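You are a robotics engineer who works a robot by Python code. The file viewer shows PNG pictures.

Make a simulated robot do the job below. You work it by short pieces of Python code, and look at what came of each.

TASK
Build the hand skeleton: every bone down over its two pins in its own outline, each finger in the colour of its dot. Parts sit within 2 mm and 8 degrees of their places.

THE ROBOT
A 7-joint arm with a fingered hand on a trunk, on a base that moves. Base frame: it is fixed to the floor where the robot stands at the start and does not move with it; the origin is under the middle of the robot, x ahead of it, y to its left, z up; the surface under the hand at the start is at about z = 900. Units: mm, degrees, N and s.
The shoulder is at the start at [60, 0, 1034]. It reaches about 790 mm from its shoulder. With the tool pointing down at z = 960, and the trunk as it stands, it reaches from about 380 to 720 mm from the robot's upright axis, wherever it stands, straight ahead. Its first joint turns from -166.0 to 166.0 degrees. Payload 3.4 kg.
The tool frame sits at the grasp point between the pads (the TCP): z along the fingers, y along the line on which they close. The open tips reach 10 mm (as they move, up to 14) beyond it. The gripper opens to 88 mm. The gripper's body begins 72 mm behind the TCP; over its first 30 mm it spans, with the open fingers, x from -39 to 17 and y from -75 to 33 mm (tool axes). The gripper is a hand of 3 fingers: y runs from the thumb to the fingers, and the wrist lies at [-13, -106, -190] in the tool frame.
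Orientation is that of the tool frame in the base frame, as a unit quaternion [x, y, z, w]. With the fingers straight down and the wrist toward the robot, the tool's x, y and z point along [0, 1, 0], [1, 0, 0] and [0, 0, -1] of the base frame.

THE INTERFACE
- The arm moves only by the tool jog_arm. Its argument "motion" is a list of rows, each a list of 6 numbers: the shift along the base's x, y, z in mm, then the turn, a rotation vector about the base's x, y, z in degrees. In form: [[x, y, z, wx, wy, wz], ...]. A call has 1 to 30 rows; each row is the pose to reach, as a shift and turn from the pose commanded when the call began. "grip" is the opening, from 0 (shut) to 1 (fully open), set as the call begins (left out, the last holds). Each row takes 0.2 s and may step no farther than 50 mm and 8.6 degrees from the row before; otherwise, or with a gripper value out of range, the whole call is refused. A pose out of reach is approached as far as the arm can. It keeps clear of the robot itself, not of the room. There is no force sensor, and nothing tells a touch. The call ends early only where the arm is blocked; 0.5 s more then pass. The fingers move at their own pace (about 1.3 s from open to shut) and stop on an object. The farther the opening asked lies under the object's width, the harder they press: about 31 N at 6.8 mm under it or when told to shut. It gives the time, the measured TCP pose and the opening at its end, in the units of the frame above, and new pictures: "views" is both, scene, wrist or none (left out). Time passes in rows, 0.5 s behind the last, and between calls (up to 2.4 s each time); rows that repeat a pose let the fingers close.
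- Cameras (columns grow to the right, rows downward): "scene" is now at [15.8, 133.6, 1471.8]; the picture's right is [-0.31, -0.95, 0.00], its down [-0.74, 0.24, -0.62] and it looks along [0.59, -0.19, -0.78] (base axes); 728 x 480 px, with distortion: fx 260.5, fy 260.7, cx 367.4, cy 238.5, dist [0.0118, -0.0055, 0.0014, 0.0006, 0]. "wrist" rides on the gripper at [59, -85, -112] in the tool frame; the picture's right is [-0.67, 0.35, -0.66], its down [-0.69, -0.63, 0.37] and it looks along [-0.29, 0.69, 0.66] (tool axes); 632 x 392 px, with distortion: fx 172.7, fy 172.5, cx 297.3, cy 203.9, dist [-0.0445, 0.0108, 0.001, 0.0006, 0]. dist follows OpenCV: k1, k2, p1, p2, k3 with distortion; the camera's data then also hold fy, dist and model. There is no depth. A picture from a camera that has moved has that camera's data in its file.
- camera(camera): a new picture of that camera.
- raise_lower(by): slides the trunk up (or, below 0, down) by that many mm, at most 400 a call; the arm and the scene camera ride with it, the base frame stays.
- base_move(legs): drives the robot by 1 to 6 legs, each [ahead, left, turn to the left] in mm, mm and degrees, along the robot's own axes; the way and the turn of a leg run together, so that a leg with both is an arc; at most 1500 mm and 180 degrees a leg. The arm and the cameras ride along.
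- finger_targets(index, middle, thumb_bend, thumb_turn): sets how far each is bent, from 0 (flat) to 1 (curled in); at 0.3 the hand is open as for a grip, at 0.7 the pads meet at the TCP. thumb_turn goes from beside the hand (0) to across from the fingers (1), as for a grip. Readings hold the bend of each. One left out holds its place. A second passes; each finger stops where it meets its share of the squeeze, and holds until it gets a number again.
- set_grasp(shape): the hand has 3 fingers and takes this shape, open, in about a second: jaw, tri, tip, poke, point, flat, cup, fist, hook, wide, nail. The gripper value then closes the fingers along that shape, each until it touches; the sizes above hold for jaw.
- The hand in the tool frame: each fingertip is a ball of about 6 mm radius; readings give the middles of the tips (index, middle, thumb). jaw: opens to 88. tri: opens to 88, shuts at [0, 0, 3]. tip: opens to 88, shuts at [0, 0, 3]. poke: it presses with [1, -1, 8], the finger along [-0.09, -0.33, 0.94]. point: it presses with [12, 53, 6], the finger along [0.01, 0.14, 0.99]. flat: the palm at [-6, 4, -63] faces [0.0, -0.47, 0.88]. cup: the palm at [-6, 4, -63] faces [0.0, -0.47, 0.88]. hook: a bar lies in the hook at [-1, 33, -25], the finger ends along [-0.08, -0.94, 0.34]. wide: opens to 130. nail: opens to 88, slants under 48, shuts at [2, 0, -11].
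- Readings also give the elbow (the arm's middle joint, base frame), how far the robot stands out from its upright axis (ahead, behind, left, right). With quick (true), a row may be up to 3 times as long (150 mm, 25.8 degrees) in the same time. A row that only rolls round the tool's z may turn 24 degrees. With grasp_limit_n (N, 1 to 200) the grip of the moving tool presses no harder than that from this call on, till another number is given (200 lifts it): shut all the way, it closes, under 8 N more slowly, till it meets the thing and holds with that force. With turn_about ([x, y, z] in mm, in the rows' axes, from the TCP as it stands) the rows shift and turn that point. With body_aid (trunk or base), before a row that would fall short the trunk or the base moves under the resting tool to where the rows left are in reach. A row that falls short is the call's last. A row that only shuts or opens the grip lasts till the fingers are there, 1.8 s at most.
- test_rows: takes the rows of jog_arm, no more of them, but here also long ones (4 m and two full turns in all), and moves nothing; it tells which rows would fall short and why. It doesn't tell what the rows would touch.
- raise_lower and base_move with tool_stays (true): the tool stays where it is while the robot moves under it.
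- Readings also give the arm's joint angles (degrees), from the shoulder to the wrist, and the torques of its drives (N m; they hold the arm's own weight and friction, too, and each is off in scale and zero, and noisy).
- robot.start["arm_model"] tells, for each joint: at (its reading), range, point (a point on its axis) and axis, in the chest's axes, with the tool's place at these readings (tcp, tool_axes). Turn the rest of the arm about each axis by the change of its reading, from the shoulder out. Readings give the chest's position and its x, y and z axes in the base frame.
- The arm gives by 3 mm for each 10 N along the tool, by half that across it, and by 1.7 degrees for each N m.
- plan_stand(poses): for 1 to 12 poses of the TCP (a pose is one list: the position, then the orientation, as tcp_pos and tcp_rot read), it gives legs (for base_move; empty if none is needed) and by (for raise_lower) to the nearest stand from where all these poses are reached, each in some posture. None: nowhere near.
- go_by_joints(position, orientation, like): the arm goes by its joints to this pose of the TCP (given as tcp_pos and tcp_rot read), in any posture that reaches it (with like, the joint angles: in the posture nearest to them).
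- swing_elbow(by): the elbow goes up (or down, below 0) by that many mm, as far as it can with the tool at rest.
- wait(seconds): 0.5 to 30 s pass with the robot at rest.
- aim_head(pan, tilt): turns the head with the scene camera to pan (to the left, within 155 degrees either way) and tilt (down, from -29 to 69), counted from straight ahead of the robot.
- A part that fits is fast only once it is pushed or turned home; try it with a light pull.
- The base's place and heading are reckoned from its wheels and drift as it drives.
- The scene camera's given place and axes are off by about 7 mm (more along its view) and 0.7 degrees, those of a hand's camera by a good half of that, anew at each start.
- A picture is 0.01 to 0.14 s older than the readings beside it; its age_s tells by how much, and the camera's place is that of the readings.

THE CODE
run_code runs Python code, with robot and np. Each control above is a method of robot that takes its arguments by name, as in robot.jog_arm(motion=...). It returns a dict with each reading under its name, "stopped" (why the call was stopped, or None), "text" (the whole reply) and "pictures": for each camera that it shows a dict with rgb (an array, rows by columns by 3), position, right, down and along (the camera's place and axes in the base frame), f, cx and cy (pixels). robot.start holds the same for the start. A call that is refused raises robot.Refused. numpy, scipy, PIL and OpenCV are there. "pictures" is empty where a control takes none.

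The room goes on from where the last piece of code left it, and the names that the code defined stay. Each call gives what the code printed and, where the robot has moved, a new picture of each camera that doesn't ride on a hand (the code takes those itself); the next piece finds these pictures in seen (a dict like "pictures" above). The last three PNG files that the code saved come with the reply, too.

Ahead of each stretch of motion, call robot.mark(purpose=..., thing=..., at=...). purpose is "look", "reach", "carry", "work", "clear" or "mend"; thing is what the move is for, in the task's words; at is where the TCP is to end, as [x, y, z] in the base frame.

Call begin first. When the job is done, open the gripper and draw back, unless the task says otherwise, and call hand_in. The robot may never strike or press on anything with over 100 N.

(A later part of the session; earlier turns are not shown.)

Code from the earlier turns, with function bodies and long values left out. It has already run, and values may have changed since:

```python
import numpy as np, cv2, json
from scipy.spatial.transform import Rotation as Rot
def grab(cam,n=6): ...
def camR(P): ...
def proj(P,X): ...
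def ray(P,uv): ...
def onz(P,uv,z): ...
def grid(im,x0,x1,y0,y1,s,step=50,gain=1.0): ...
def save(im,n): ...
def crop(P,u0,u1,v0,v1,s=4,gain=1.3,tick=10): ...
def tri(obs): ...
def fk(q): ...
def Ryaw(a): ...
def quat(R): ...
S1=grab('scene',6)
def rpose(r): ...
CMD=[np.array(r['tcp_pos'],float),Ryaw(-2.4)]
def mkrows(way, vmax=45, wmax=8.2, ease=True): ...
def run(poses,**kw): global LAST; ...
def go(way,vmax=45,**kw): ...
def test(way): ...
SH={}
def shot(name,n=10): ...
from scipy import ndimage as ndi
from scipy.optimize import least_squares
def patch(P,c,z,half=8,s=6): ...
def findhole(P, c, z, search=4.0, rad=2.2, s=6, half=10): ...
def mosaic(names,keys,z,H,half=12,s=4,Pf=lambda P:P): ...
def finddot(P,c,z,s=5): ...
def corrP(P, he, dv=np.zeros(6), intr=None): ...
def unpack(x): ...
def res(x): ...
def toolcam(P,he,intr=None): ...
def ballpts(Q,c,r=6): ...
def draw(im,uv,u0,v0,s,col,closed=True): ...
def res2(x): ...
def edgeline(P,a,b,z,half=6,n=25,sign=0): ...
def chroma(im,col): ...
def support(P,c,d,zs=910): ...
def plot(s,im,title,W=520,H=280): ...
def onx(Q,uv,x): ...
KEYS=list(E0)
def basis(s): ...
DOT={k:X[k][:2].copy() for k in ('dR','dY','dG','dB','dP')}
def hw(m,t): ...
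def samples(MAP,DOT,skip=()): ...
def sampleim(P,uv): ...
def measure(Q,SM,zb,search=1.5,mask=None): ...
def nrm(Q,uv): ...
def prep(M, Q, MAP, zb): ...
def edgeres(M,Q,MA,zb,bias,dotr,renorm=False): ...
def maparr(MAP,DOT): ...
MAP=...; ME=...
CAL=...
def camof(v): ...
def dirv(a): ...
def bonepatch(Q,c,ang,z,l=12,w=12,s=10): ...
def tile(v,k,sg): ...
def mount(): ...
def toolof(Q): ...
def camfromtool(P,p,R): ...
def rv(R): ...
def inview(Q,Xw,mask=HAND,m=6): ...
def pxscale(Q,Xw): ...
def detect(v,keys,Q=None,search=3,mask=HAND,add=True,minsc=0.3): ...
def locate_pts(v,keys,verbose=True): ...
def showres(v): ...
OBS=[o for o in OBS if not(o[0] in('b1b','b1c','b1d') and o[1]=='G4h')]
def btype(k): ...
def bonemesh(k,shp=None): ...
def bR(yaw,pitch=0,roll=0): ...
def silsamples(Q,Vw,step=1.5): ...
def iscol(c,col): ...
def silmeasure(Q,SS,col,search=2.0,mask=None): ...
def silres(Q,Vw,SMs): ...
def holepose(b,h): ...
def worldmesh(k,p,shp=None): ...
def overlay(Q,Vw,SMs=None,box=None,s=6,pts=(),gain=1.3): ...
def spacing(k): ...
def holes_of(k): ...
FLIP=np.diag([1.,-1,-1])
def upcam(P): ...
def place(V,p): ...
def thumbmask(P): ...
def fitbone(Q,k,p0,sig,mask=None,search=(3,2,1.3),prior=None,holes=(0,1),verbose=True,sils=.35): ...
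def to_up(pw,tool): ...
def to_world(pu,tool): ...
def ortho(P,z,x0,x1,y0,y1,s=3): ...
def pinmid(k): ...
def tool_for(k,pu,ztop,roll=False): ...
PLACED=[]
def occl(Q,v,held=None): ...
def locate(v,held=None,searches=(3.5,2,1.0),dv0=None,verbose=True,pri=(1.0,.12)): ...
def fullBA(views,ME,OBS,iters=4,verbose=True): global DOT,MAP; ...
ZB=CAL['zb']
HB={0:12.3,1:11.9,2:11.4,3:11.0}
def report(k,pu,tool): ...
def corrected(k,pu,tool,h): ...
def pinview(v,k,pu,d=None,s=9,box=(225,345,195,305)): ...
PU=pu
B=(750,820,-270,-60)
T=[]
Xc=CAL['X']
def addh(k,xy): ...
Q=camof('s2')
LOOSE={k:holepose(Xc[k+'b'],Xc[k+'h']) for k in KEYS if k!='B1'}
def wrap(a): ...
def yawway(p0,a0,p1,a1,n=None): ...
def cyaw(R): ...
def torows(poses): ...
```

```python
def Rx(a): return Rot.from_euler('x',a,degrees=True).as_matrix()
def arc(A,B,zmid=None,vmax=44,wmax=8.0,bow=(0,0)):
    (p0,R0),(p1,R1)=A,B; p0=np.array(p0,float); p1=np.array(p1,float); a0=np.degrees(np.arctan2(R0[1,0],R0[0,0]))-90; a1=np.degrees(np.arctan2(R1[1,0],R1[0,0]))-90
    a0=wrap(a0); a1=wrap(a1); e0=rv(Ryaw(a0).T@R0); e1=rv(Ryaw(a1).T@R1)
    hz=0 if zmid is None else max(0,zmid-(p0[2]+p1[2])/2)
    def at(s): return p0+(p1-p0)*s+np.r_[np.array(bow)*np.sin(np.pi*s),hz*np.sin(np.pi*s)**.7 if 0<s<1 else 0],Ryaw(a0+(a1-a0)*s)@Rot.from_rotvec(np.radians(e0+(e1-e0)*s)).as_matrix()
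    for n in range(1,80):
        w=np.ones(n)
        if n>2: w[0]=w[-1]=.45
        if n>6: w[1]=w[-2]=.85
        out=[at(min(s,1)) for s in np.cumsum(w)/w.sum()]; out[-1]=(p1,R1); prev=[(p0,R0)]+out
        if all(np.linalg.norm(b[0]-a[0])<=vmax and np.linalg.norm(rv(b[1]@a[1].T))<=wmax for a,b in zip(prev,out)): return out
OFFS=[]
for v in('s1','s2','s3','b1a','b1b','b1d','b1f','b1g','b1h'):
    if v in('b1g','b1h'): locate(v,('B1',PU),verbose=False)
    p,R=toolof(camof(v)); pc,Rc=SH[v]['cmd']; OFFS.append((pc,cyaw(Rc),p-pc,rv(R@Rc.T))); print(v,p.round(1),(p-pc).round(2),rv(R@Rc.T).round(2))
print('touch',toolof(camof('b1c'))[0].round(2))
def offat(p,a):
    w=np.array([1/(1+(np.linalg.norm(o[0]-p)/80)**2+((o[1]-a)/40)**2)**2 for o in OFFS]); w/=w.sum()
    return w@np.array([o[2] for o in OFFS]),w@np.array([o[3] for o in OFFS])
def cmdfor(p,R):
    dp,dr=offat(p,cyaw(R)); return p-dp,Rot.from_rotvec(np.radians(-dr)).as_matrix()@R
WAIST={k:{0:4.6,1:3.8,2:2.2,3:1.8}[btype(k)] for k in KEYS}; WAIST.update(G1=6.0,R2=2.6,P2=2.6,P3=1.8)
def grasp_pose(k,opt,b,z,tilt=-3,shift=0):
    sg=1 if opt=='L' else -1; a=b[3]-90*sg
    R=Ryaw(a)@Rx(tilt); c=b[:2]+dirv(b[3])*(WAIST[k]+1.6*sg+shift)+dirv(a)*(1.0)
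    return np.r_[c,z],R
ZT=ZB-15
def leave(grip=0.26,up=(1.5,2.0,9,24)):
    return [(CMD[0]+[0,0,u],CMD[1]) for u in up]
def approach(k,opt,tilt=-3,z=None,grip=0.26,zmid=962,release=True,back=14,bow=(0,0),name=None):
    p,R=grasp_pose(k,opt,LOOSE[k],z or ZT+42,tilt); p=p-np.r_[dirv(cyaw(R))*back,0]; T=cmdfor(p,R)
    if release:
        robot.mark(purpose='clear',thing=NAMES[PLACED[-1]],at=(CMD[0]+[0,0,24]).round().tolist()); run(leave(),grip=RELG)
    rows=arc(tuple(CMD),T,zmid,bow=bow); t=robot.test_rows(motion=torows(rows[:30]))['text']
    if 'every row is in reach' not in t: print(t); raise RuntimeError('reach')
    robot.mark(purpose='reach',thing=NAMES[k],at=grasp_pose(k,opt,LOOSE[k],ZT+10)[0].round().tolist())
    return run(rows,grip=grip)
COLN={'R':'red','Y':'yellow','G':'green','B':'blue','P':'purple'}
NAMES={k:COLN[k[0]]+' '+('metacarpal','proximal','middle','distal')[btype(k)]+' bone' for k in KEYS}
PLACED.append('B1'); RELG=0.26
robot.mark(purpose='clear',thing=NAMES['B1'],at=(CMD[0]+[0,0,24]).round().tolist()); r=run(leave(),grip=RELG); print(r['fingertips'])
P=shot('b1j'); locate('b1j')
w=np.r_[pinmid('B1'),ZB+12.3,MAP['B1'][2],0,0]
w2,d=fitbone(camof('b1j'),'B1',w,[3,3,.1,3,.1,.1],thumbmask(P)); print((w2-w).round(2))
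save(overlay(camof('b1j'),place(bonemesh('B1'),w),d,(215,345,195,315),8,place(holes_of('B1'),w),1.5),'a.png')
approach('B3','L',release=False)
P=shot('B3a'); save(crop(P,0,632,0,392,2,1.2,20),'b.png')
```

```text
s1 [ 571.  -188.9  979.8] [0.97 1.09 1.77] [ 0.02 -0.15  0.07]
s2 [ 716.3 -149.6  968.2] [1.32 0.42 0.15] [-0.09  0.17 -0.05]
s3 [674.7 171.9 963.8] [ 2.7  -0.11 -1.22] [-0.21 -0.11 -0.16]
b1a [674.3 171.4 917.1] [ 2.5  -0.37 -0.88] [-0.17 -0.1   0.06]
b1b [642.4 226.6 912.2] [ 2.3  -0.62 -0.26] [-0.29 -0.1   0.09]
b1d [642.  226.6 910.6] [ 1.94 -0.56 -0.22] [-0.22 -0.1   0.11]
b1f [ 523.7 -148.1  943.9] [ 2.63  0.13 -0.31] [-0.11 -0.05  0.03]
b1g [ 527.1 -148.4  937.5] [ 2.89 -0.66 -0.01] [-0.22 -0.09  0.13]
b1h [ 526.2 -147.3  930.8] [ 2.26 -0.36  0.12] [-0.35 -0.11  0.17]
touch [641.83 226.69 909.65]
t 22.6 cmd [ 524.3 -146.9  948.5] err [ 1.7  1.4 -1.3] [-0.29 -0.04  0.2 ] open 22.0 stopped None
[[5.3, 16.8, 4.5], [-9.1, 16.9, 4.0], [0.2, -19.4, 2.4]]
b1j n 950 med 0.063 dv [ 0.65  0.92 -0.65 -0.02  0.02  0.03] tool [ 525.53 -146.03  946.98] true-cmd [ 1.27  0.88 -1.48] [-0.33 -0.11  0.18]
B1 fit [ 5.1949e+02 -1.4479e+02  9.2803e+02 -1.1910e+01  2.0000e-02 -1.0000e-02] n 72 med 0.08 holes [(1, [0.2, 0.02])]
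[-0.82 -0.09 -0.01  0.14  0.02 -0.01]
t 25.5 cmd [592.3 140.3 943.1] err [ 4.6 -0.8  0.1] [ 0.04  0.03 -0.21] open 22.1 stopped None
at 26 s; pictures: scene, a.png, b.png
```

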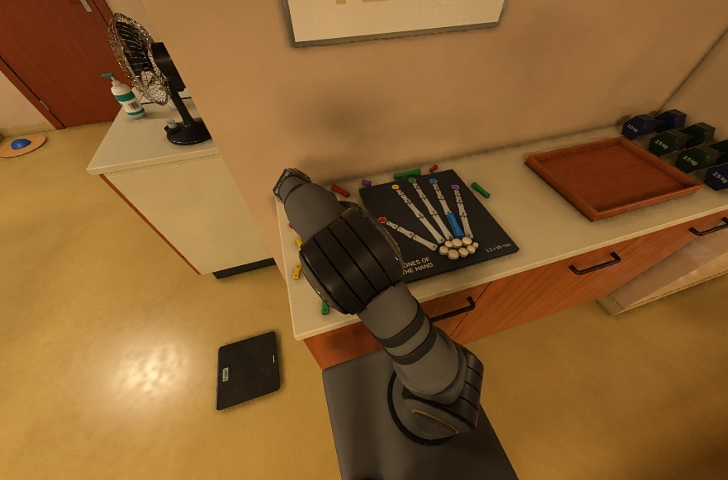

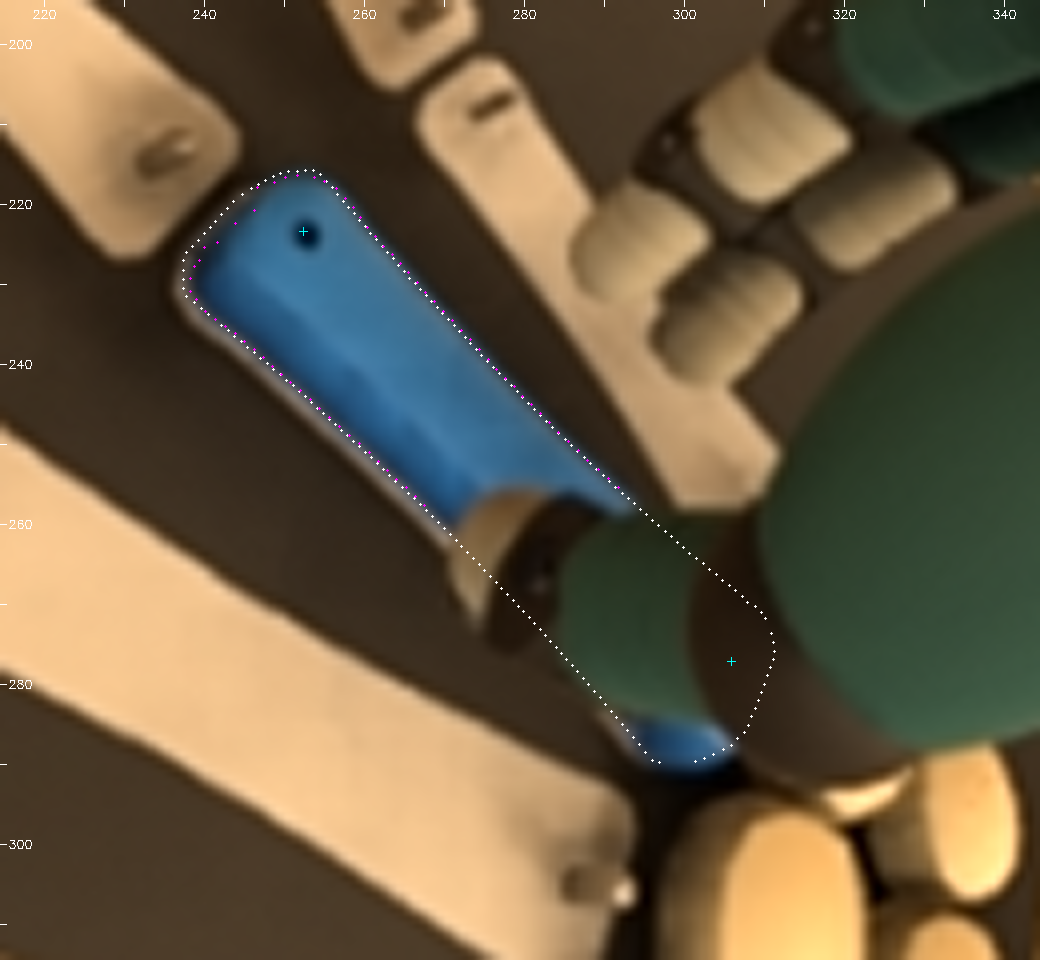

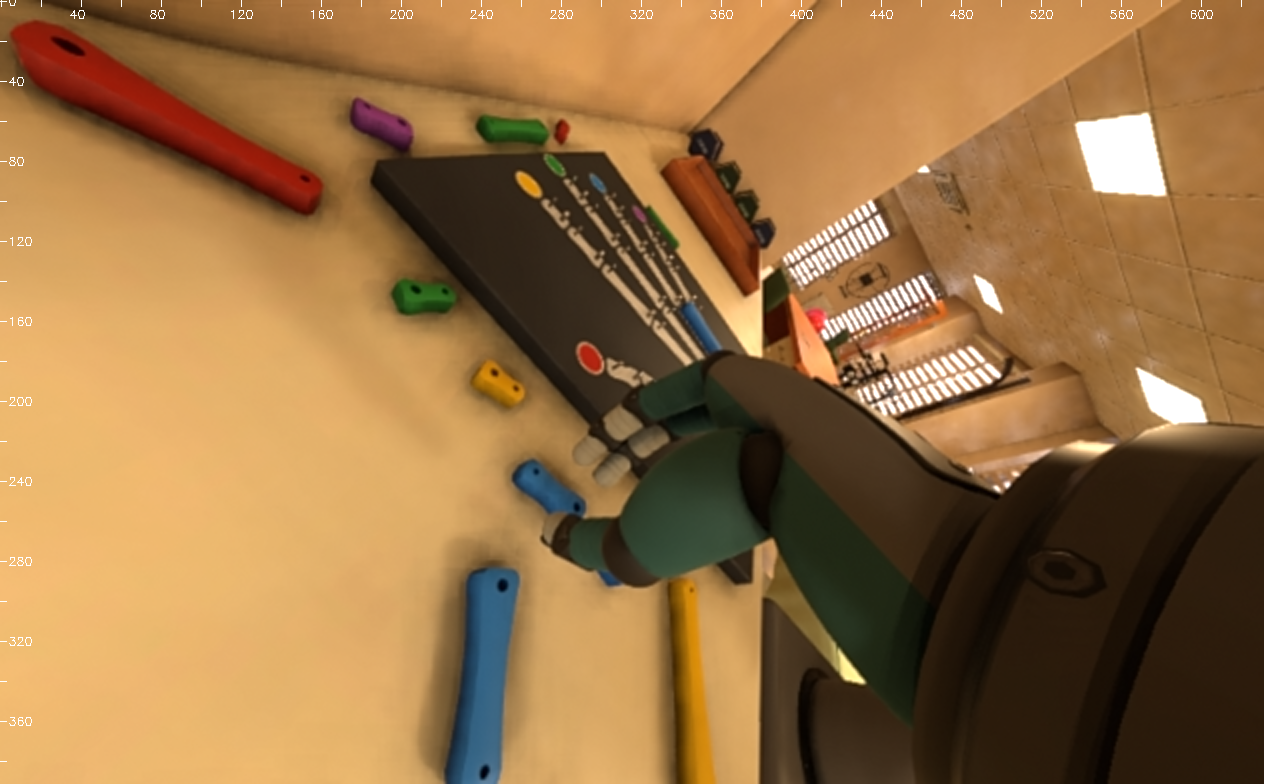

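```python
GONE={'B1'}
def locate2(v,held=None,exclude=(),searches=(3.0,1.5,1.0),verbose=True,pri=(.7,.1),addobs=True):
    global OBS
    P=SH[v]; sampleim(P,np.zeros((1,2))); SM=samples(MAP,DOT,PLACED); MA=maparr(MAP,DOT)
    pr,Rr=rpose(P['read']); pn,Rn=toolof(corrP(P,CAL['he'])); x0=np.r_[(pr-pn)*.4,0,0,0]
    if 'BASEOFF' in globals(): x0=x0+baseoff(P['position'])
    x=np.r_[x0,.1,.13,.35]; keys=[k for k in CAL['X'] if k[:2] not in GONE and k[:2] not in exclude and sum(kk==k for _,kk,_ in OBS)>=3]
    for sr in searches:
        Q=corrP(P,CAL['he'],x[:6],CAL['intr']); mk=occl(Q,v,held); M=measure(Q,SM,CAL['zb'],sr,mk)
        if M is not None and len(M['sc'])<15: M=None
        if M is not None: M=prep(M,Q,MAP,CAL['zb'])
        ob=[]
        for k in keys:
            c=CAL['X'][k]
            if inview(Q,c,mk) and pxscale(Q,c)>0.45:
                c1,q=findhole(Q,c[:2],c[2],search=sr+1)
                if c1 is not None and q>0.4: ob.append((k,proj(Q,np.r_[c1,c[2]]),max(.15,.22*pxscale(Q,c))))
        def rr(x):
            Q=corrP(P,CAL['he'],x[:6],CAL['intr']); r=[(proj(Q,CAL['X'][k])-u)/s for k,u,s in ob]
            if M is not None: r.append(edgeres(M,Q,MA,CAL['zb'],x[6:],CAL['dotr'])/.3)
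            return np.concatenate(r+[(x[:3]-x0[:3])/pri[0],(x[3:6]-x0[3:6])/pri[1],(x[6:]-[.1,.13,.35])/.05])
        f=least_squares(rr,x,loss='cauchy' if sr<2.5 else 'soft_l1',f_scale=1.5); x=f.x
    CAL['dv'][v]=x[:6]; CAL['bias'][v]=x[6:]
    if M is not None: ME[v]=M
    Q=camof(v); p,R=toolof(Q); pc,Rc=P['cmd']; hres=[np.linalg.norm(proj(Q,CAL['X'][k])-u)/s for k,u,s in ob]
    if addobs: OBS=[o for o in OBS if o[0]!=v]+[(v,k,u) for (k,u,s),e in zip(ob,hres) if e<4]
    if verbose: print(v,'edges',0 if M is None else (len(M['sc']),np.median(np.abs(edgeres(M,Q,MA,CAL['zb'],x[6:],CAL['dotr']))).round(3).item()),'holes',len(ob),np.round(max(hres+[0]),1),'dv',(x[:6]-x0).round(2).tolist(),'tool',p.round(2).tolist(),'true-cmd',(p-pc).round(2).tolist(),rv(R@Rc.T).round(2).tolist())
    return p,R
np.set_printoptions(suppress=True,linewidth=170)
def seebone(v,k,search=(4,2,1.3),**kw):
    tool=locate2(v,exclude=(k,),**kw); w=np.r_[LOOSE[k][:2],ZT+HB[btype(k)],LOOSE[k][3],0,0]
    w2,d=fitbone(camof(v),k,w,[5,5,.05,5,.05,.05],thumbmask(SH[v]),search=search); print('   moved',(w2-w)[[0,1,3]].round(2))
    OFFS.append((SH[v]['cmd'][0],cyaw(SH[v]['cmd'][1]),tool[0]-SH[v]['cmd'][0],rv(tool[1]@SH[v]['cmd'][1].T)))
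    return tool,w2,d
ZG=10.3
def descend(k,opt,tool,w,tilt=-3,dz=0,shift=0,grip=None):
    LOOSE[k]=w[:4].copy(); p,R=grasp_pose(k,opt,w,ZT+ZG+dz,tilt,shift); pc=CMD[0]+(p-tool[0]); Rc=R@tool[1].T@CMD[1]; c0=CMD[0].copy(); h=c0[2]-pc[2]
    robot.mark(purpose='reach',thing=NAMES[k],at=p.round().tolist())
    rows=[(c0+(pc-c0)*[.6,.6,.15],Rc),(pc+[0,0,h*.6],Rc),(pc+[0,0,h*.28],Rc),(pc+[0,0,2.5],Rc),(pc,Rc)]
    return run(rows,**({} if grip is None else {'grip':grip}))
tool,w,d=seebone('B3a','B3')
a=overlay(camof('B3a'),place(bonemesh('B3'),w),d,(230,330,195,295),7,place(holes_of('B3'),w))
assert len(d)>25 and np.linalg.norm(w[:2]-LOOSE['B3'][:2])<3
r=descend('B3','L',tool,w,grip=0.28); print(r['fingertips'],r['joint torques'])
shot('B3b'); tool,w,d=seebone('B3b','B3'); print(to_up(w,tool).round(2))
b=overlay(camof('B3b'),place(bonemesh('B3'),w),d,(230,330,195,295),7,place(holes_of('B3'),w))
save(np.hstack([a,b]),'a.png')
```

```text
B3a edges (34, 0.084) holes 5 1.9 dv [-1.39, -0.23, -0.51, 0.04, -0.1, 0.05] tool [595.48, 139.47, 943.1] true-cmd [3.14, -0.78, 0.02] [0.16, 0.05, -0.17]
B3 fit [591.17 126.65 912.14  -0.42   0.     0.  ] n 48 med 0.17 holes [(1, [-0.03, 0.28])]
   moved [ 0.24 -0.3  -0.67]
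t 26.9 cmd [591.8 126.4 911. ] err [ 3.2 -0.2 -0.6] [-0.16 -0.07  0.13] open 22.8 stopped None
[[4.7, 18.1, 4.7], [-9.6, 17.5, 4.1], [0.2, -19.4, 2.4]] [-0.13, -9.37, -2.07, -3.98, -0.19, 0.1, 0.02]
B3b edges (38, 0.087) holes 5 2.0 dv [-0.99, 0.51, 0.44, 0.08, -0.27, 0.11] tool [594.01, 125.89, 910.85] true-cmd [2.2, -0.51, -0.17] [-0.24, -0.34, 0.36]
B3 fit [591.05 126.89 912.14   0.59  -0.    -0.  ] n 43 med 0.15 holes [(1, [0.02, -0.15])]
   moved [-0.12  0.24  1.  ]
[-2.96  0.92  1.37  0.5   0.36  3.4 ]
at 27 s; pictures: scene, a.png
```

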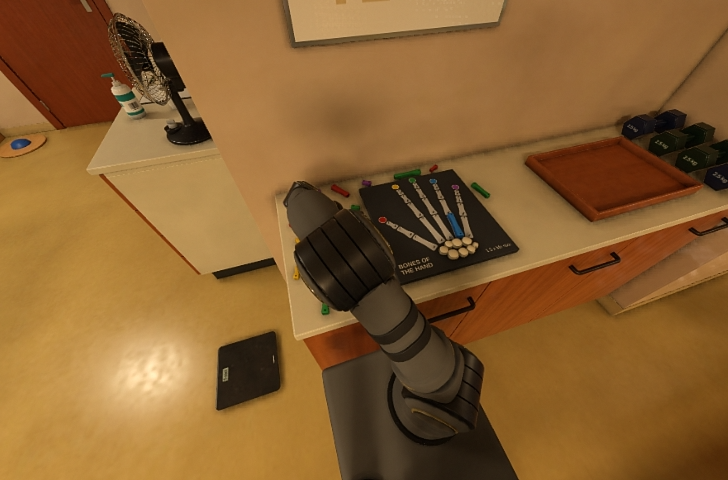

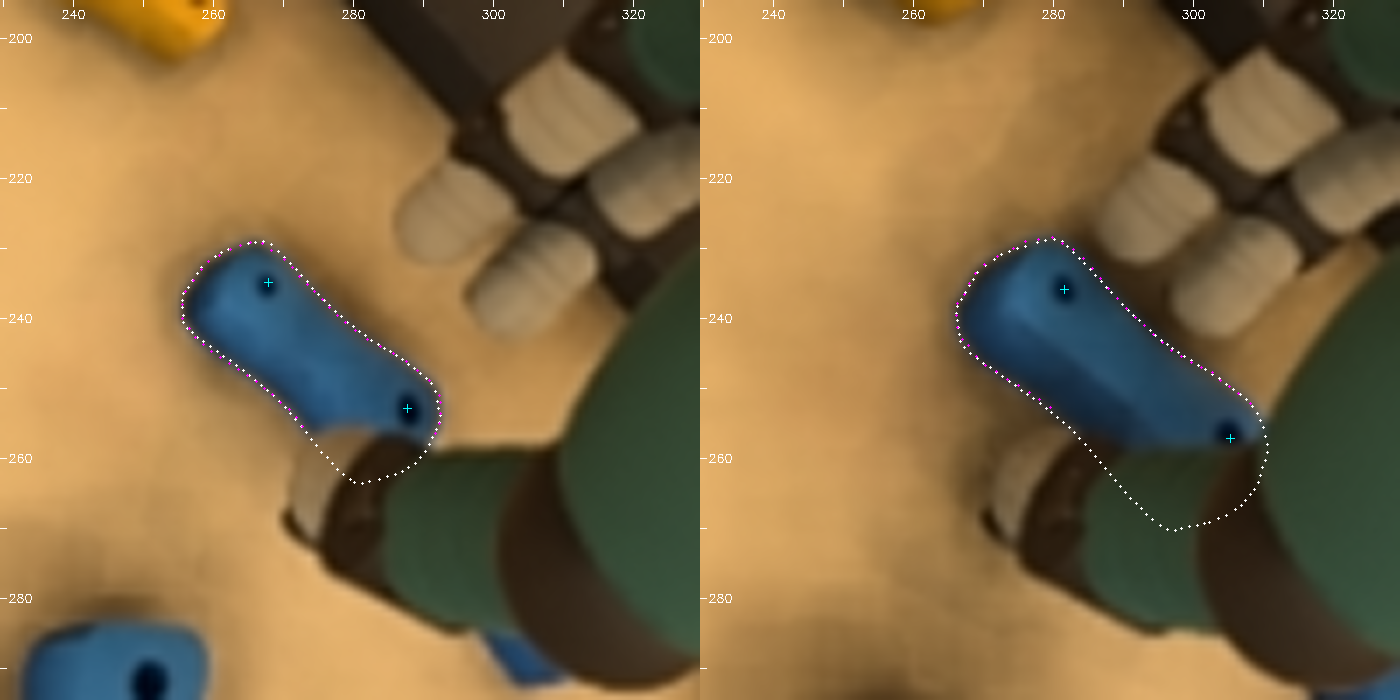

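```python
HELD={}
def close(k,tool,w,force=15,dz=0.3):
    t=CMD[0]+[0,0,dz]; r=run([(t,CMD[1]),(t,CMD[1])],grip=0.0,grasp_limit_n=force); print(r['fingertips'],r['joint torques'])
    v=k+'c'; shot(v); pu0=to_up(w,tool); tool=locate2(v,held=(k,pu0),exclude=(k,)); pu0=to_up(w,tool); pu0[1]=-(np.mean(r['fingertips'][:2],0)[1]+r['fingertips'][2][1])/2-.2
    Q=upcam(SH[v]); pu,d=fitbone(Q,k,pu0,[5,5,.1,8,.1,.1],thumbmask(SH[v]),search=(4,2,1.3)); pf,_=fitbone(Q,k,pu,[5,5,2,8,2,3],thumbmask(SH[v]),search=(1.3,))
    HELD.update(k=k,pu=pu,pu0=pu.copy(),pf0=pf,tips0=np.array(r['fingertips'])); GONE.add(k)
    return overlay(Q,place(bonemesh(k),pu),d,(235,335,195,295),7,place(holes_of(k),pu))
def tool_for(k,pu,ztop):
    U=bR(MAP[k][2])@bR(*pu[3:6]).T; return np.r_[pinmid(k),ztop]-U@pu[:3],U@FLIP
def carry(k,zmid=962,h=13,lift=(6,18,34),bow=(0,0),liftdir=(0,0),pre=()):
    p,R=tool_for(k,HELD['pu'],CAL['zb']+HB[btype(k)]+h); T=cmdfor(p,R)
    rows=[(CMD[0]+np.r_[np.array(liftdir)*max(0,u-lift[0])/(lift[-1]-lift[0]),u],CMD[1]) for u in lift]
    for w in pre: rows+=arc(rows[-1],w)
    rows+=arc(rows[-1],(T[0]+[0,0,7],T[1]),zmid,bow=bow)+[T]
    t=robot.test_rows(motion=torows(rows[::-2][::-1] if len(rows)>30 else rows))['text']
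    if 'every row is in reach' not in t: print(t); raise RuntimeError('reach')
    robot.mark(purpose='carry',thing=NAMES[k],at=(p-[0,0,h]).round().tolist())
    r=run(rows); print(r['fingertips'],r['joint torques']); return r
NV=[0]
def check(k,upd=True,show=True,zs=.15,ps=.4):
    NV[0]+=1; v='%s_%d'%(k,NV[0]); P=shot(v); tool=locate2(v,held=(k,HELD['pu']),pri=(1,.12)); Q=upcam(P); m=thumbmask(P)
    pu,d=fitbone(Q,k,HELD['pu'],[5,5,zs,8,ps,.5],m,search=(3,1.5,1.2),prior=HELD['pu0']); pf,_=fitbone(Q,k,pu,[5,5,2,8,2,3],m,search=(1.3,),prior=HELD['pu0'],verbose=False)
    print('   change since grasp',(pu-HELD['pu0']).round(2),'free',(pf-HELD['pf0']).round(2),'tips',(np.array(P['read']['fingertips'])-HELD['tips0']).round(1).tolist())
    e=report(k,pu,tool)
    if upd: HELD['pu']=pu; OFFS.append((P['cmd'][0],cyaw(P['cmd'][1]),tool[0]-P['cmd'][0],rv(tool[1]@P['cmd'][1].T)))
    HELD.update(tool=tool,e=e,v=v)
    return pinview(v,k,pu,d,7,(235,335,195,295))
a=close('B3',tool,w)
carry('B3',zmid=958)
b=check('B3'); save(np.hstack([a,b]),'a.png')
```

```text
t 28.3 cmd [591.8 126.4 911.3] err [ 3.6 -0.6 -1. ] [-0.16 -0.06  0.25] open 7.5 stopped None
[[5.1, 7.2, 3.3], [-8.8, 9.0, 2.6], [0.2, -12.0, 1.1]] [-0.11, -9.17, -2.34, -4.54, -0.32, 0.16, 0.03]
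B3c edges (38, 0.094) holes 5 1.6 dv [-1.02, 0.48, 0.51, 0.09, -0.26, 0.1] tool [594.37, 125.51, 910.78] true-cmd [2.55, -0.89, -0.53] [-0.21, -0.34, 0.36]
B3 fit [-2.95  1.63  1.46 -4.1   0.36  3.38] n 30 med 0.31 holes [(1, [-1.38, 1.24])]
B3 fit [-2.15  1.63  4.19 -2.63 -0.4  20.73] n 30 med 0.16 holes [(1, [-0.07, 0.04])]
t 32.3 cmd [ 652.6 -174.8  938.7] err [2.  0.6 1.7] [ 0.09 -0.22  0.14] open 6.9 stopped None
[[5.7, 7.8, 4.2], [-8.8, 9.0, 2.6], [1.1, -12.3, 2.1]] [-0.11, -12.5, -3.13, -5.05, -0.31, -0.09, 0.01]
B3_1 edges (532, 0.077) holes 0 0 dv [0.53, 0.65, -1.57, -0.1, 0.05, 0.01] tool [654.61, -174.44, 938.94] true-cmd [1.98, 0.39, 0.21] [-0.03, -0.08, 0.24]
B3 fit [-2.02  1.39  1.47 -1.44  0.34  3.23] n 29 med 0.16 holes [(1, [0.03, -0.08])]
   change since grasp [ 0.93 -0.24  0.    2.66 -0.02 -0.15] free [  0.33   0.17  -2.37   0.99   0.35 -19.18] tips [[0.6, 0.6, 0.9], [0.0, 0.0, 0.0], [0.9, -0.3, 1.0]]
B3 holes (along,across,height over seat) base (0.39, -0.39, 13.22) head (0.36, 0.99, 13.14) pitch/roll [0.2 0. ]
at 32 s; pictures: scene, a.png
```

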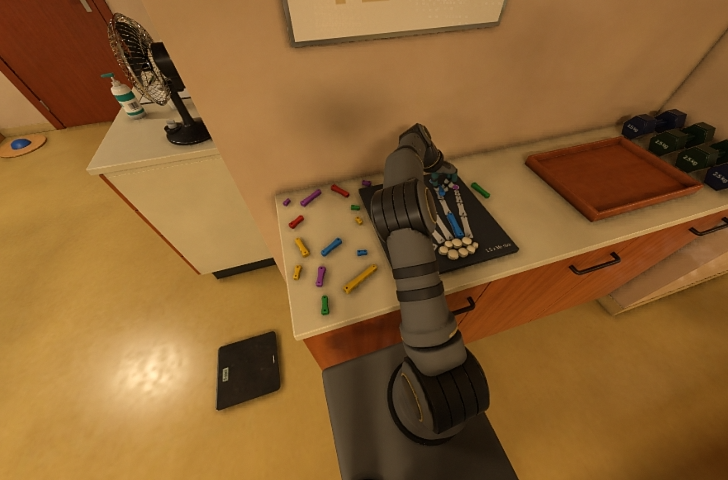

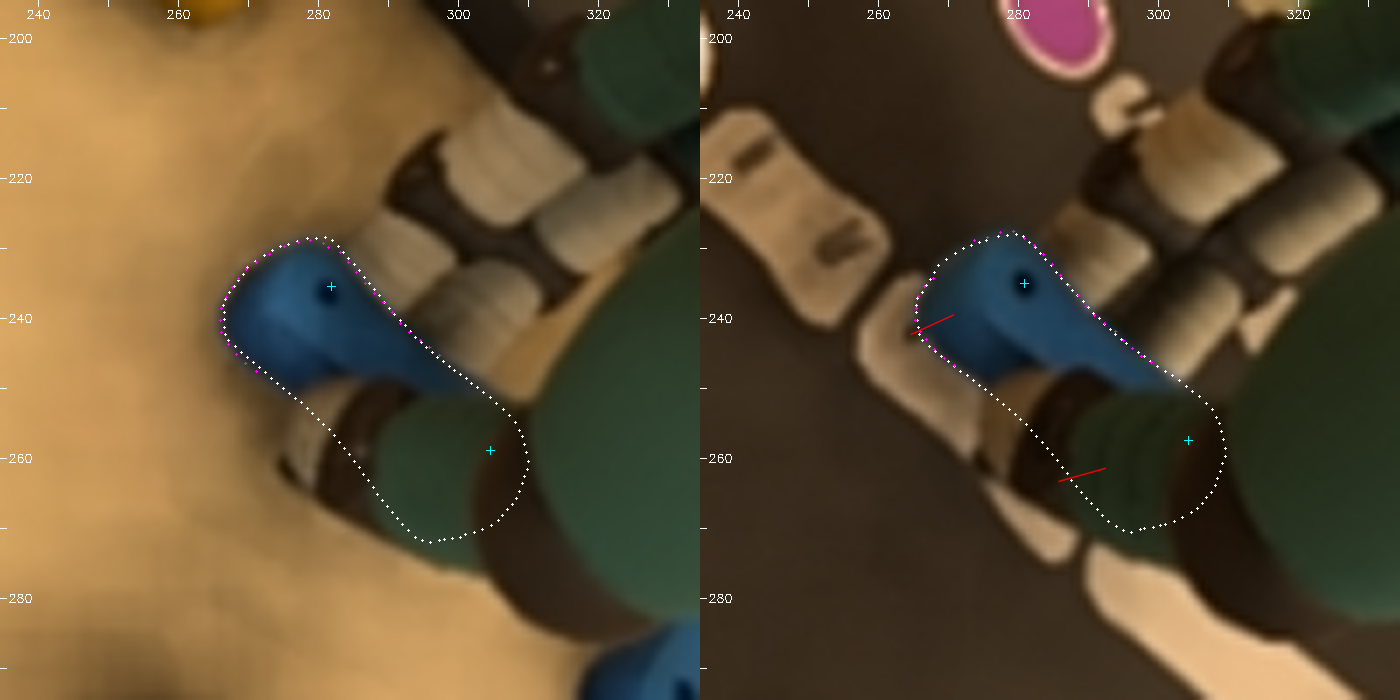

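```python
def corrected(k,pu,tool,h):
    p,R=tool_for(k,pu,CAL['zb']+HB[btype(k)]+h); return CMD[0]+(p-tool[0]),R@tool[1].T@CMD[1]
def lower(k,hs=(11.5,9.5,7.3,5),bias=(0,0)):
    robot.mark(purpose='work',thing=NAMES[k]+' onto its two pins',at=corrected(k,HELD['pu'],HELD['tool'],0)[0].round().tolist())
    d=dirv(MAP[k][2]); b=np.r_[d*bias[0]+np.array([-d[1],d[0]])*bias[1],0]
    rows=[corrected(k,HELD['pu'],HELD['tool'],h) for h in hs]; r=run([(p+b,R) for p,R in rows]); print(r['joint torques']); return r
lower('B3',bias=(0,.2))
save(check('B3'),'a.png')
```

```text
t 33.5 cmd [ 652.2 -174.9  930.6] err [ 2.  -0.1 -0.1] [ 0.12 -0.03 -0.06] open 6.9 stopped None
[-0.45, -12.11, -3.14, -4.96, -0.29, -0.15, 0.06]
B3_2 edges (527, 0.076) holes 0 0 dv [0.19, 0.53, -0.13, -0.08, 0.1, 0.06] tool [654.05, -175.02, 930.89] true-cmd [1.89, -0.08, 0.34] [-0.1, 0.01, 0.04]
B3 fit [-1.87  1.43  1.46 -1.63  0.44  3.16] n 30 med 0.19 holes [(1, [0.11, -0.08])]
   change since grasp [ 1.07 -0.2  -0.01  2.47  0.08 -0.22] free [  0.31   0.13  -2.58  -0.07   1.61 -19.87] tips [[0.6, 0.6, 0.9], [0.0, 0.0, 0.0], [0.9, -0.3, 1.0]]
B3 holes (along,across,height over seat) base (0.16, -0.13, 5.15) head (0.16, -0.33, 5.07) pitch/roll [ 0.2 -0.2]
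at 33 s; pictures: scene, a.png
```

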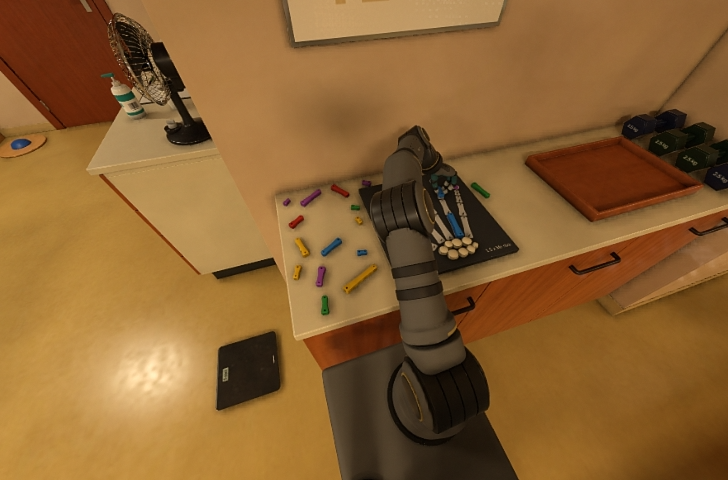

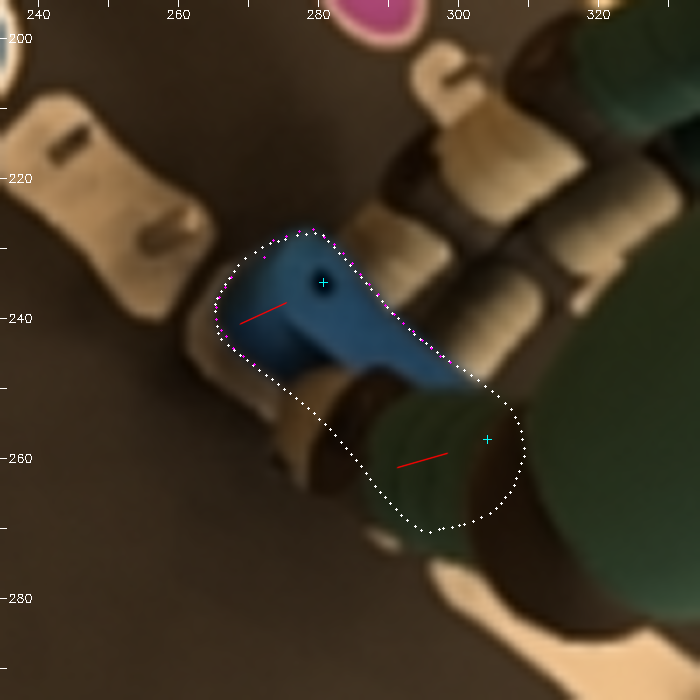

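```python
def findhole(P,c,z,search=4.0,rad=2.2,s=6,half=10):
    im=patch(P,c,z,half,s).max(2); n=im.shape[0]; ax=half-(np.arange(n)+.5)/s; Y,X=np.meshgrid(ax,ax)
    sm=ndi.gaussian_filter(im,0.7*s); ring=[]
    for a in np.linspace(0,2*np.pi,12,endpoint=False): ring.append(ndi.shift(sm,(3.4*s*np.cos(a),3.4*s*np.sin(a)),order=0,mode='nearest'))
    ring=np.sort(np.array(ring),0); sc=(ring[2]-sm)/np.maximum(ring[5],10)
    i=np.unravel_index(np.where(np.hypot(X,Y)<search,sc,-9).argmax(),sc.shape); x,y=X[i],Y[i]
    if sc[i]<0.06: return None,0
    for it in range(5):
        rr=np.hypot(X-x,Y-y); bg=np.median(im[(rr>3.1)&(rr<3.9)]); lo=np.percentile(im[rr<1.2],20); pk=1-lo/max(bg,1)
        d=(bg-im)/max(bg-lo,1); w=np.clip(d-0.4,0,0.35)*np.clip(3.7-rr,0,1)
        if w.sum()<=0: return None,0
        x,y=(w*X).sum()/w.sum(),(w*Y).sum()/w.sum()
    return np.array([c[0]+x,c[1]+y]),pk
pf,_=fitbone(upcam(SH['B3c']),'B3',HELD['pu0'],[5,5,2,8,2,3],thumbmask(SH['B3c']),search=(2,1.3))
pf,_=fitbone(upcam(SH['B3c']),'B3',HELD['pu0'],[5,5,.1,8,.1,.1],thumbmask(SH['B3c']),search=(2,1.3))
dd=[]
for v,k,u in OBS:
    if k in CAL['X'] and v in('s2','s3','b1a','b1d'):
        Q=camof(v); z=CAL['X'][k][2]; c=onz(Q,u,z)[0]; c1,q=findhole(Q,c[:2],z,2); dd.append(np.linalg.norm(c1-c[:2]) if c1 is not None else 9)
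print(np.round(np.sort(dd)[-8:],2),np.median(dd))
def seat(k,h=-0.9):
    e=HELD['e']; dz=h-e[:,2].mean(); c0=CMD[0].copy()
    r=run([(c0+[0,0,dz*.55],CMD[1]),(c0+[0,0,dz],CMD[1])]); print(r['joint torques'])
    return check(k,upd=False)
def release(k):
    PLACED.append(k); robot.mark(purpose='clear',thing=NAMES[k],at=(CMD[0]+[0,0,24]).round().tolist()); r=run(leave(),grip=RELG)
    v=k+'r'; P=shot(v); locate2(v); w=np.r_[pinmid(k),CAL['zb']+HB[btype(k)],MAP[k][2],0,0]
    w2,d=fitbone(camof(v),k,w,[3,3,.1,3,.1,.1],thumbmask(P),verbose=False); print('placed',k,'offset',(w2-w)[[0,1,3]].round(2),len(d))
    return overlay(camof(v),place(bonemesh(k),w),d,(215,315,200,300),7,place(holes_of(k),w),1.5)
a=seat('B3'); assert HELD['e'][:,2].max()<1.2
RELG=0.28; b=release('B3'); save(np.hstack([a,b]),'a.png')
approach('G3','L',release=False,grip=RELG)
P=shot('G3a'); save(crop(P,0,632,0,392,2,1.2,20),'b.png')
```

```text
B3 fit [-2.89  2.04  2.05 -0.54 -1.28  2.96] n 30 med 0.13 holes [(1, [-0.03, -0.03])]
B3 fit [-3.23  1.55  1.47 -1.01  0.35  3.38] n 30 med 0.18 holes [(1, [-0.07, -0.1])]
[0.07 0.11 0.15 0.2  0.36 0.57 1.14 9.  ] 0.025837403668425823
t 34.1 cmd [ 652.2 -174.9  924.5] err [1.5 0.4 2.4] [-0.12 -0.12  0.06] open 6.9 stopped None
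[-0.87, -11.55, -2.56, -4.12, -0.08, -0.2, 0.06]
B3_3 edges (503, 0.081) holes 0 0 dv [0.58, 0.29, -0.44, -0.14, 0.04, 0.04] tool [654.21, -174.93, 926.13] true-cmd [2.04, 0.01, 1.59] [-0.19, -0.0, 0.09]
B3 fit [-1.98  1.33  1.46 -2.04  0.38  3.16] n 24 med 0.21 holes [(1, [0.07, -0.1])]
   change since grasp [ 0.96 -0.3  -0.01  2.06  0.02 -0.22] free [  0.02  -0.3   -3.08  -0.12   0.89 -20.05] tips [[0.6, 0.6, 0.9], [0.0, 0.0, 0.0], [0.9, -0.3, 1.0]]
B3 holes (along,across,height over seat) base (0.19, -0.03, 0.37) head (0.18, -0.4, 0.35) pitch/roll [ 0.  -0.2]
t 35.4 cmd [ 652.2 -174.9  948.5] err [1.3 1.2 1.3] [-0.12 -0.12  0.06] open 24.3 stopped None
B3r edges (530, 0.071) holes 0 0 dv [0.29, 0.36, -0.34, 0.03, 0.08, -0.03] tool [654.39, -174.12, 949.2] true-cmd [2.23, 0.82, 0.66] [-0.12, -0.03, 0.08]
placed B3 offset [-0.85 -0.31  0.95] 39
t 39.0 cmd [425.3 273.2 942.9] err [2.3 2.3 0.6] [-0.3  -0.06  0.08] open 24.4 stopped None
at 39 s; pictures: scene, a.png, b.png
```

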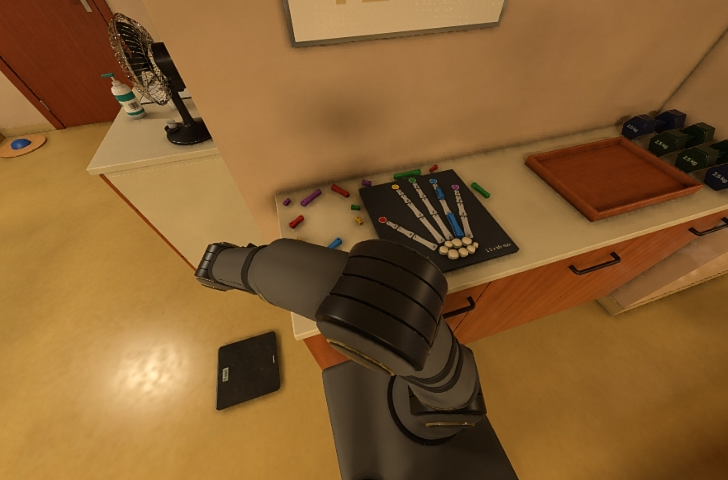

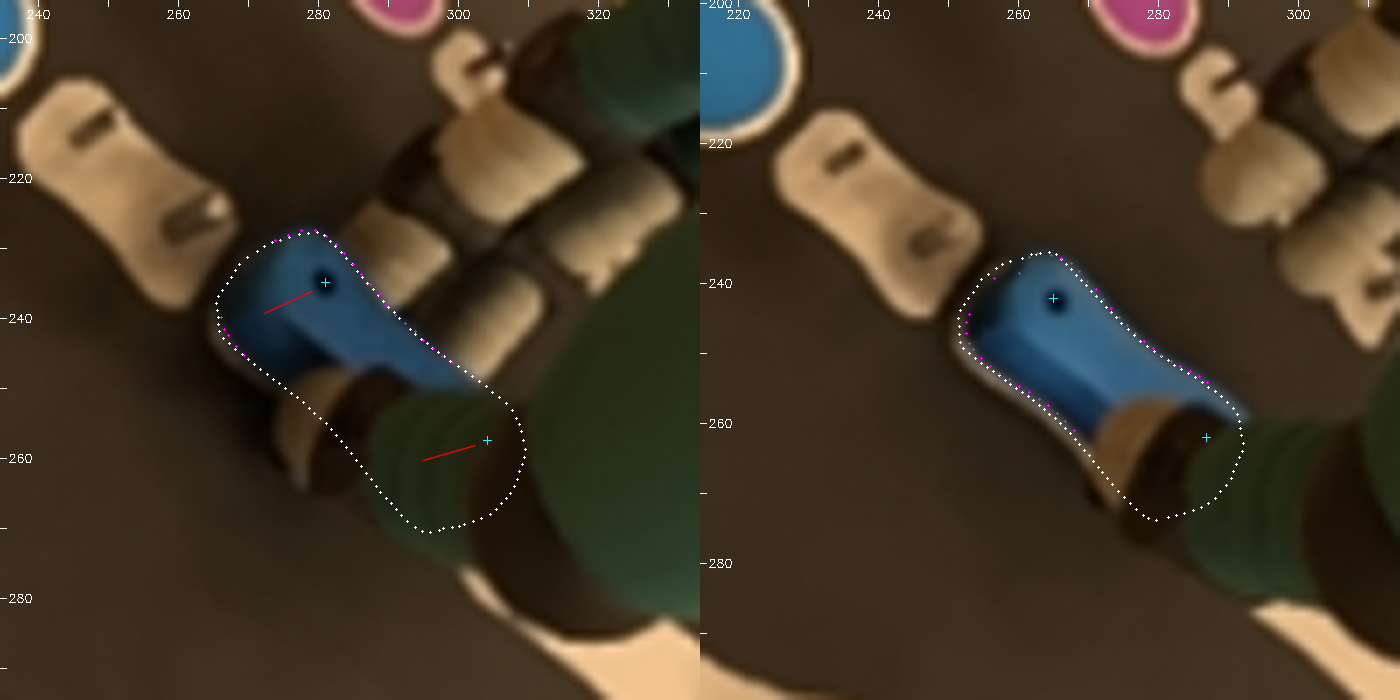

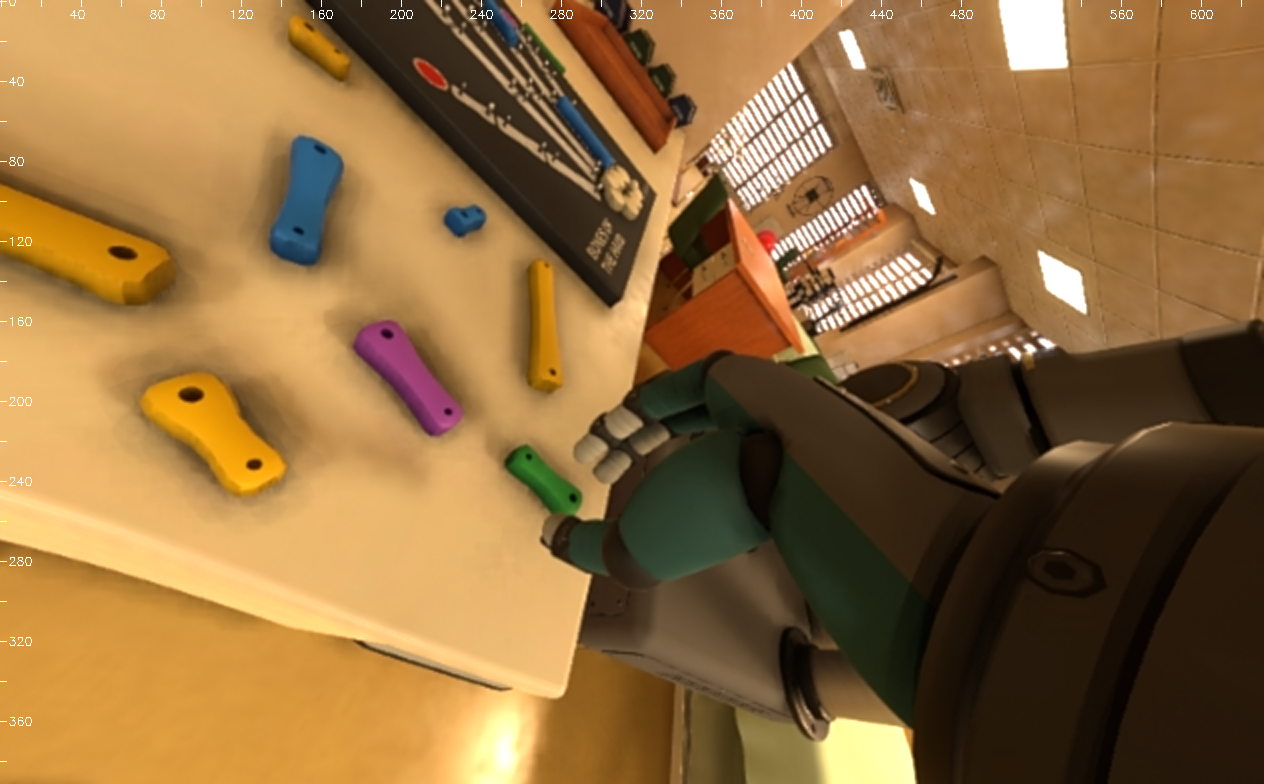

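```python
def pinmid(k): m=MAP[k]; return m[:2]+dirv(m[2])*(-0.05)
def pick(k,opt,tilt=-3,tol=4,dz=0,shift=0,force=15,seen=None):
    tool,w,d=seen or seebone(k+'a',k,search=(5,3,1.5,1.3))
    a=overlay(camof(k+'a'),place(bonemesh(k),w),d,(235,335,195,295),5,place(holes_of(k),w)); save(a,'a.png')
    assert len(d)>20 and np.linalg.norm(w[:2]-LOOSE[k][:2])<tol,'not where expected'
    r=descend(k,opt,tool,w,tilt,dz,shift); print(r['fingertips'],r['joint torques'])
    shot(k+'b'); tool,w2,d=seebone(k+'b',k); u=to_up(w2,tool); print('   in hand before closing',u.round(2))
    b=overlay(camof(k+'b'),place(bonemesh(k),w2),d,(235,335,195,295),5,place(holes_of(k),w2)); save(np.hstack([a,b]),'a.png')
    assert len(d)>15 and np.linalg.norm(w2[:2]-w[:2])<2,'moved'
    c=close(k,tool,w2,force); save(np.hstack([a,b,cv2.resize(c,(500,500),interpolation=cv2.INTER_AREA)]),'a.png')
pick('G3','L'); carry('G3',zmid=960); save(check('G3'),'b.png')
```

```text
G3a edges 0 holes 5 1.8 dv [-0.9, 0.41, -0.78, -0.01, 0.03, -0.02] tool [426.37, 275.79, 942.3] true-cmd [1.04, 2.57, -0.57] [-0.33, -0.03, 0.12]
G3 fit [424.65 260.26 912.14 -12.98  -0.    -0.  ] n 54 med 0.11 holes [(0, [0.0, -0.01]), (1, [0.01, -0.05])]
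   moved [ 3.15 -0.49 -1.13]
t 40.5 cmd [427.1 255.9 911.6] err [4.3 0.2 0.7] [-0.13 -0.28 -0.11] open 24.4 stopped None
[[4.2, 18.8, 5.1], [-9.0, 18.4, 2.4], [0.3, -19.0, 2.0]] [-0.02, -7.96, -1.25, -3.95, -0.22, 0.32, 0.01]
G3b edges 0 holes 4 1.0 dv [-0.46, 0.04, -1.16, 0.01, 0.02, -0.1] tool [430.05, 255.95, 911.12] true-cmd [2.96, 0.09, -0.5] [-0.29, -0.18, -0.15]
G3 fit [424.72 260.44 912.14 -12.91  -0.    -0.  ] n 40 med 0.13 holes [(1, [0.04, -0.16])]
   moved [0.06 0.18 0.07]
   in hand before closing [-6.22  3.09  1.2   0.35  0.13  2.93]
t 41.9 cmd [427.1 255.9 911.9] err [3.3 0.3 1.3] [-0.13 -0.28 -0.11] open 7.0 stopped None
[[5.9, 6.9, 4.3], [-8.9, 9.5, 2.9], [-0.8, -12.4, 2.0]] [-0.09, -7.23, -1.06, -3.78, -0.04, 0.08, 0.01]
G3c edges 0 holes 4 1.3 dv [-0.28, 0.14, -0.74, 0.01, 0.02, -0.07] tool [429.67, 256.35, 912.48] true-cmd [2.58, 0.49, 0.57] [-0.25, -0.23, -0.13]
G3 fit [-6.03  2.   -0.18  3.35  0.16  2.87] n 28 med 0.22 holes [(1, [-0.02, -0.08])]
G3 fit [-5.97  1.96 -0.23  3.93 -0.56  1.79] n 29 med 0.17 holes [(1, [-0.01, -0.04])]
t 45.7 cmd [ 681.9 -123.1  940.2] err [ 3.3 -2.5 -1.3] [-0.19  0.13 -0.  ] open 0.0 stopped None
[[4.4, -1.2, 2.2], [-10.5, 3.7, 2.6], [-2.1, -0.5, 0.6]] [-0.44, -12.84, -3.35, -4.89, -0.4, -0.12, 0.06]
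G3_4 edges (618, 0.074) holes 0 0 dv [-0.3, 0.98, -0.68, -0.02, 0.08, 0.06] tool [684.92, -125.09, 938.94] true-cmd [3.02, -1.95, -1.27] [-0.29, 0.11, 0.13]
G3 fit [-6.03  2.   -0.18  3.35  0.16  2.87] n 0 med None holes []
   change since grasp [0. 0. 0. 0. 0. 0.] free [-0.06  0.04  0.05 -0.58  0.72  1.08] tips [[-1.5, -8.1, -2.1], [-1.6, -5.8, -0.3], [-1.3, 11.9, -1.4]]
G3 holes (along,across,height over seat) base (1.12, -2.0, 11.53) head (1.12, -2.0, 11.45) pitch/roll [ 0.1 -0.2]
at 46 s; pictures: scene, a.png, b.png
```

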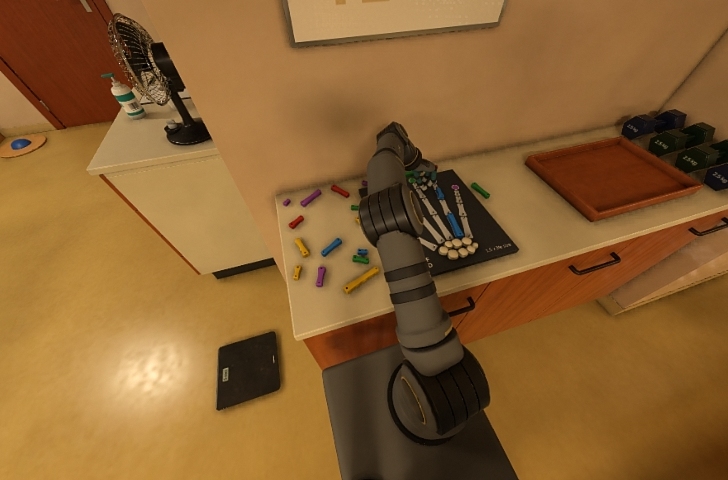

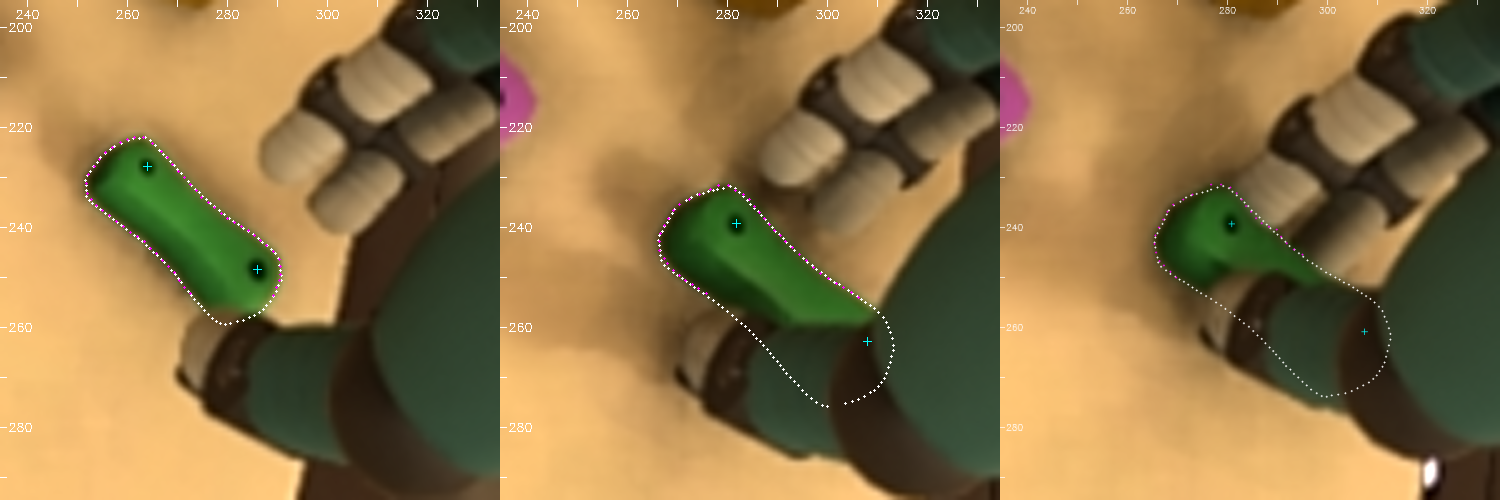

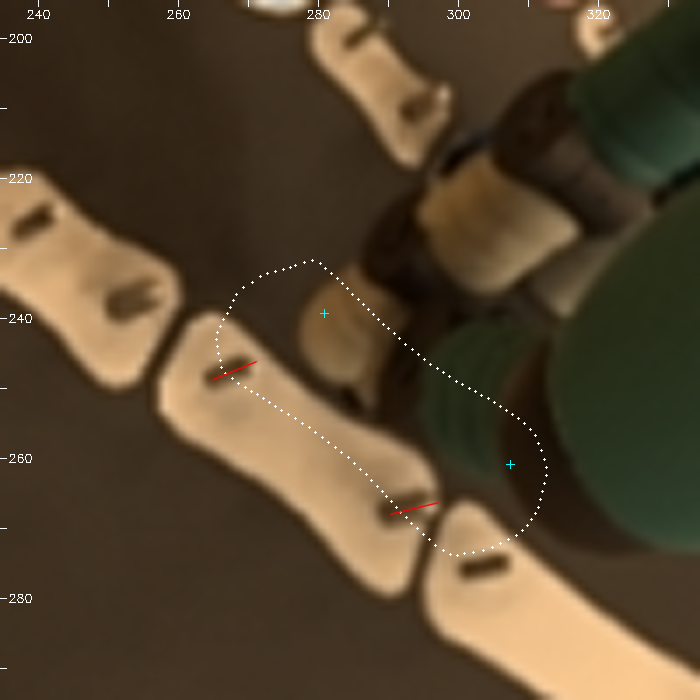

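```python
S3=grab('scene',12); B=(400,680,60,330)
save(np.hstack([grid(ortho(S1,910,*B,s=3),*B,3,gain=1.3),grid(ortho(S3,910,*B,s=3),*B,3,gain=1.3)]),'a.png')
save(crop(S3,335,395,232,300,14,1.4),'b.png')
```

```text
at 46 s; pictures: a.png, b.png
```

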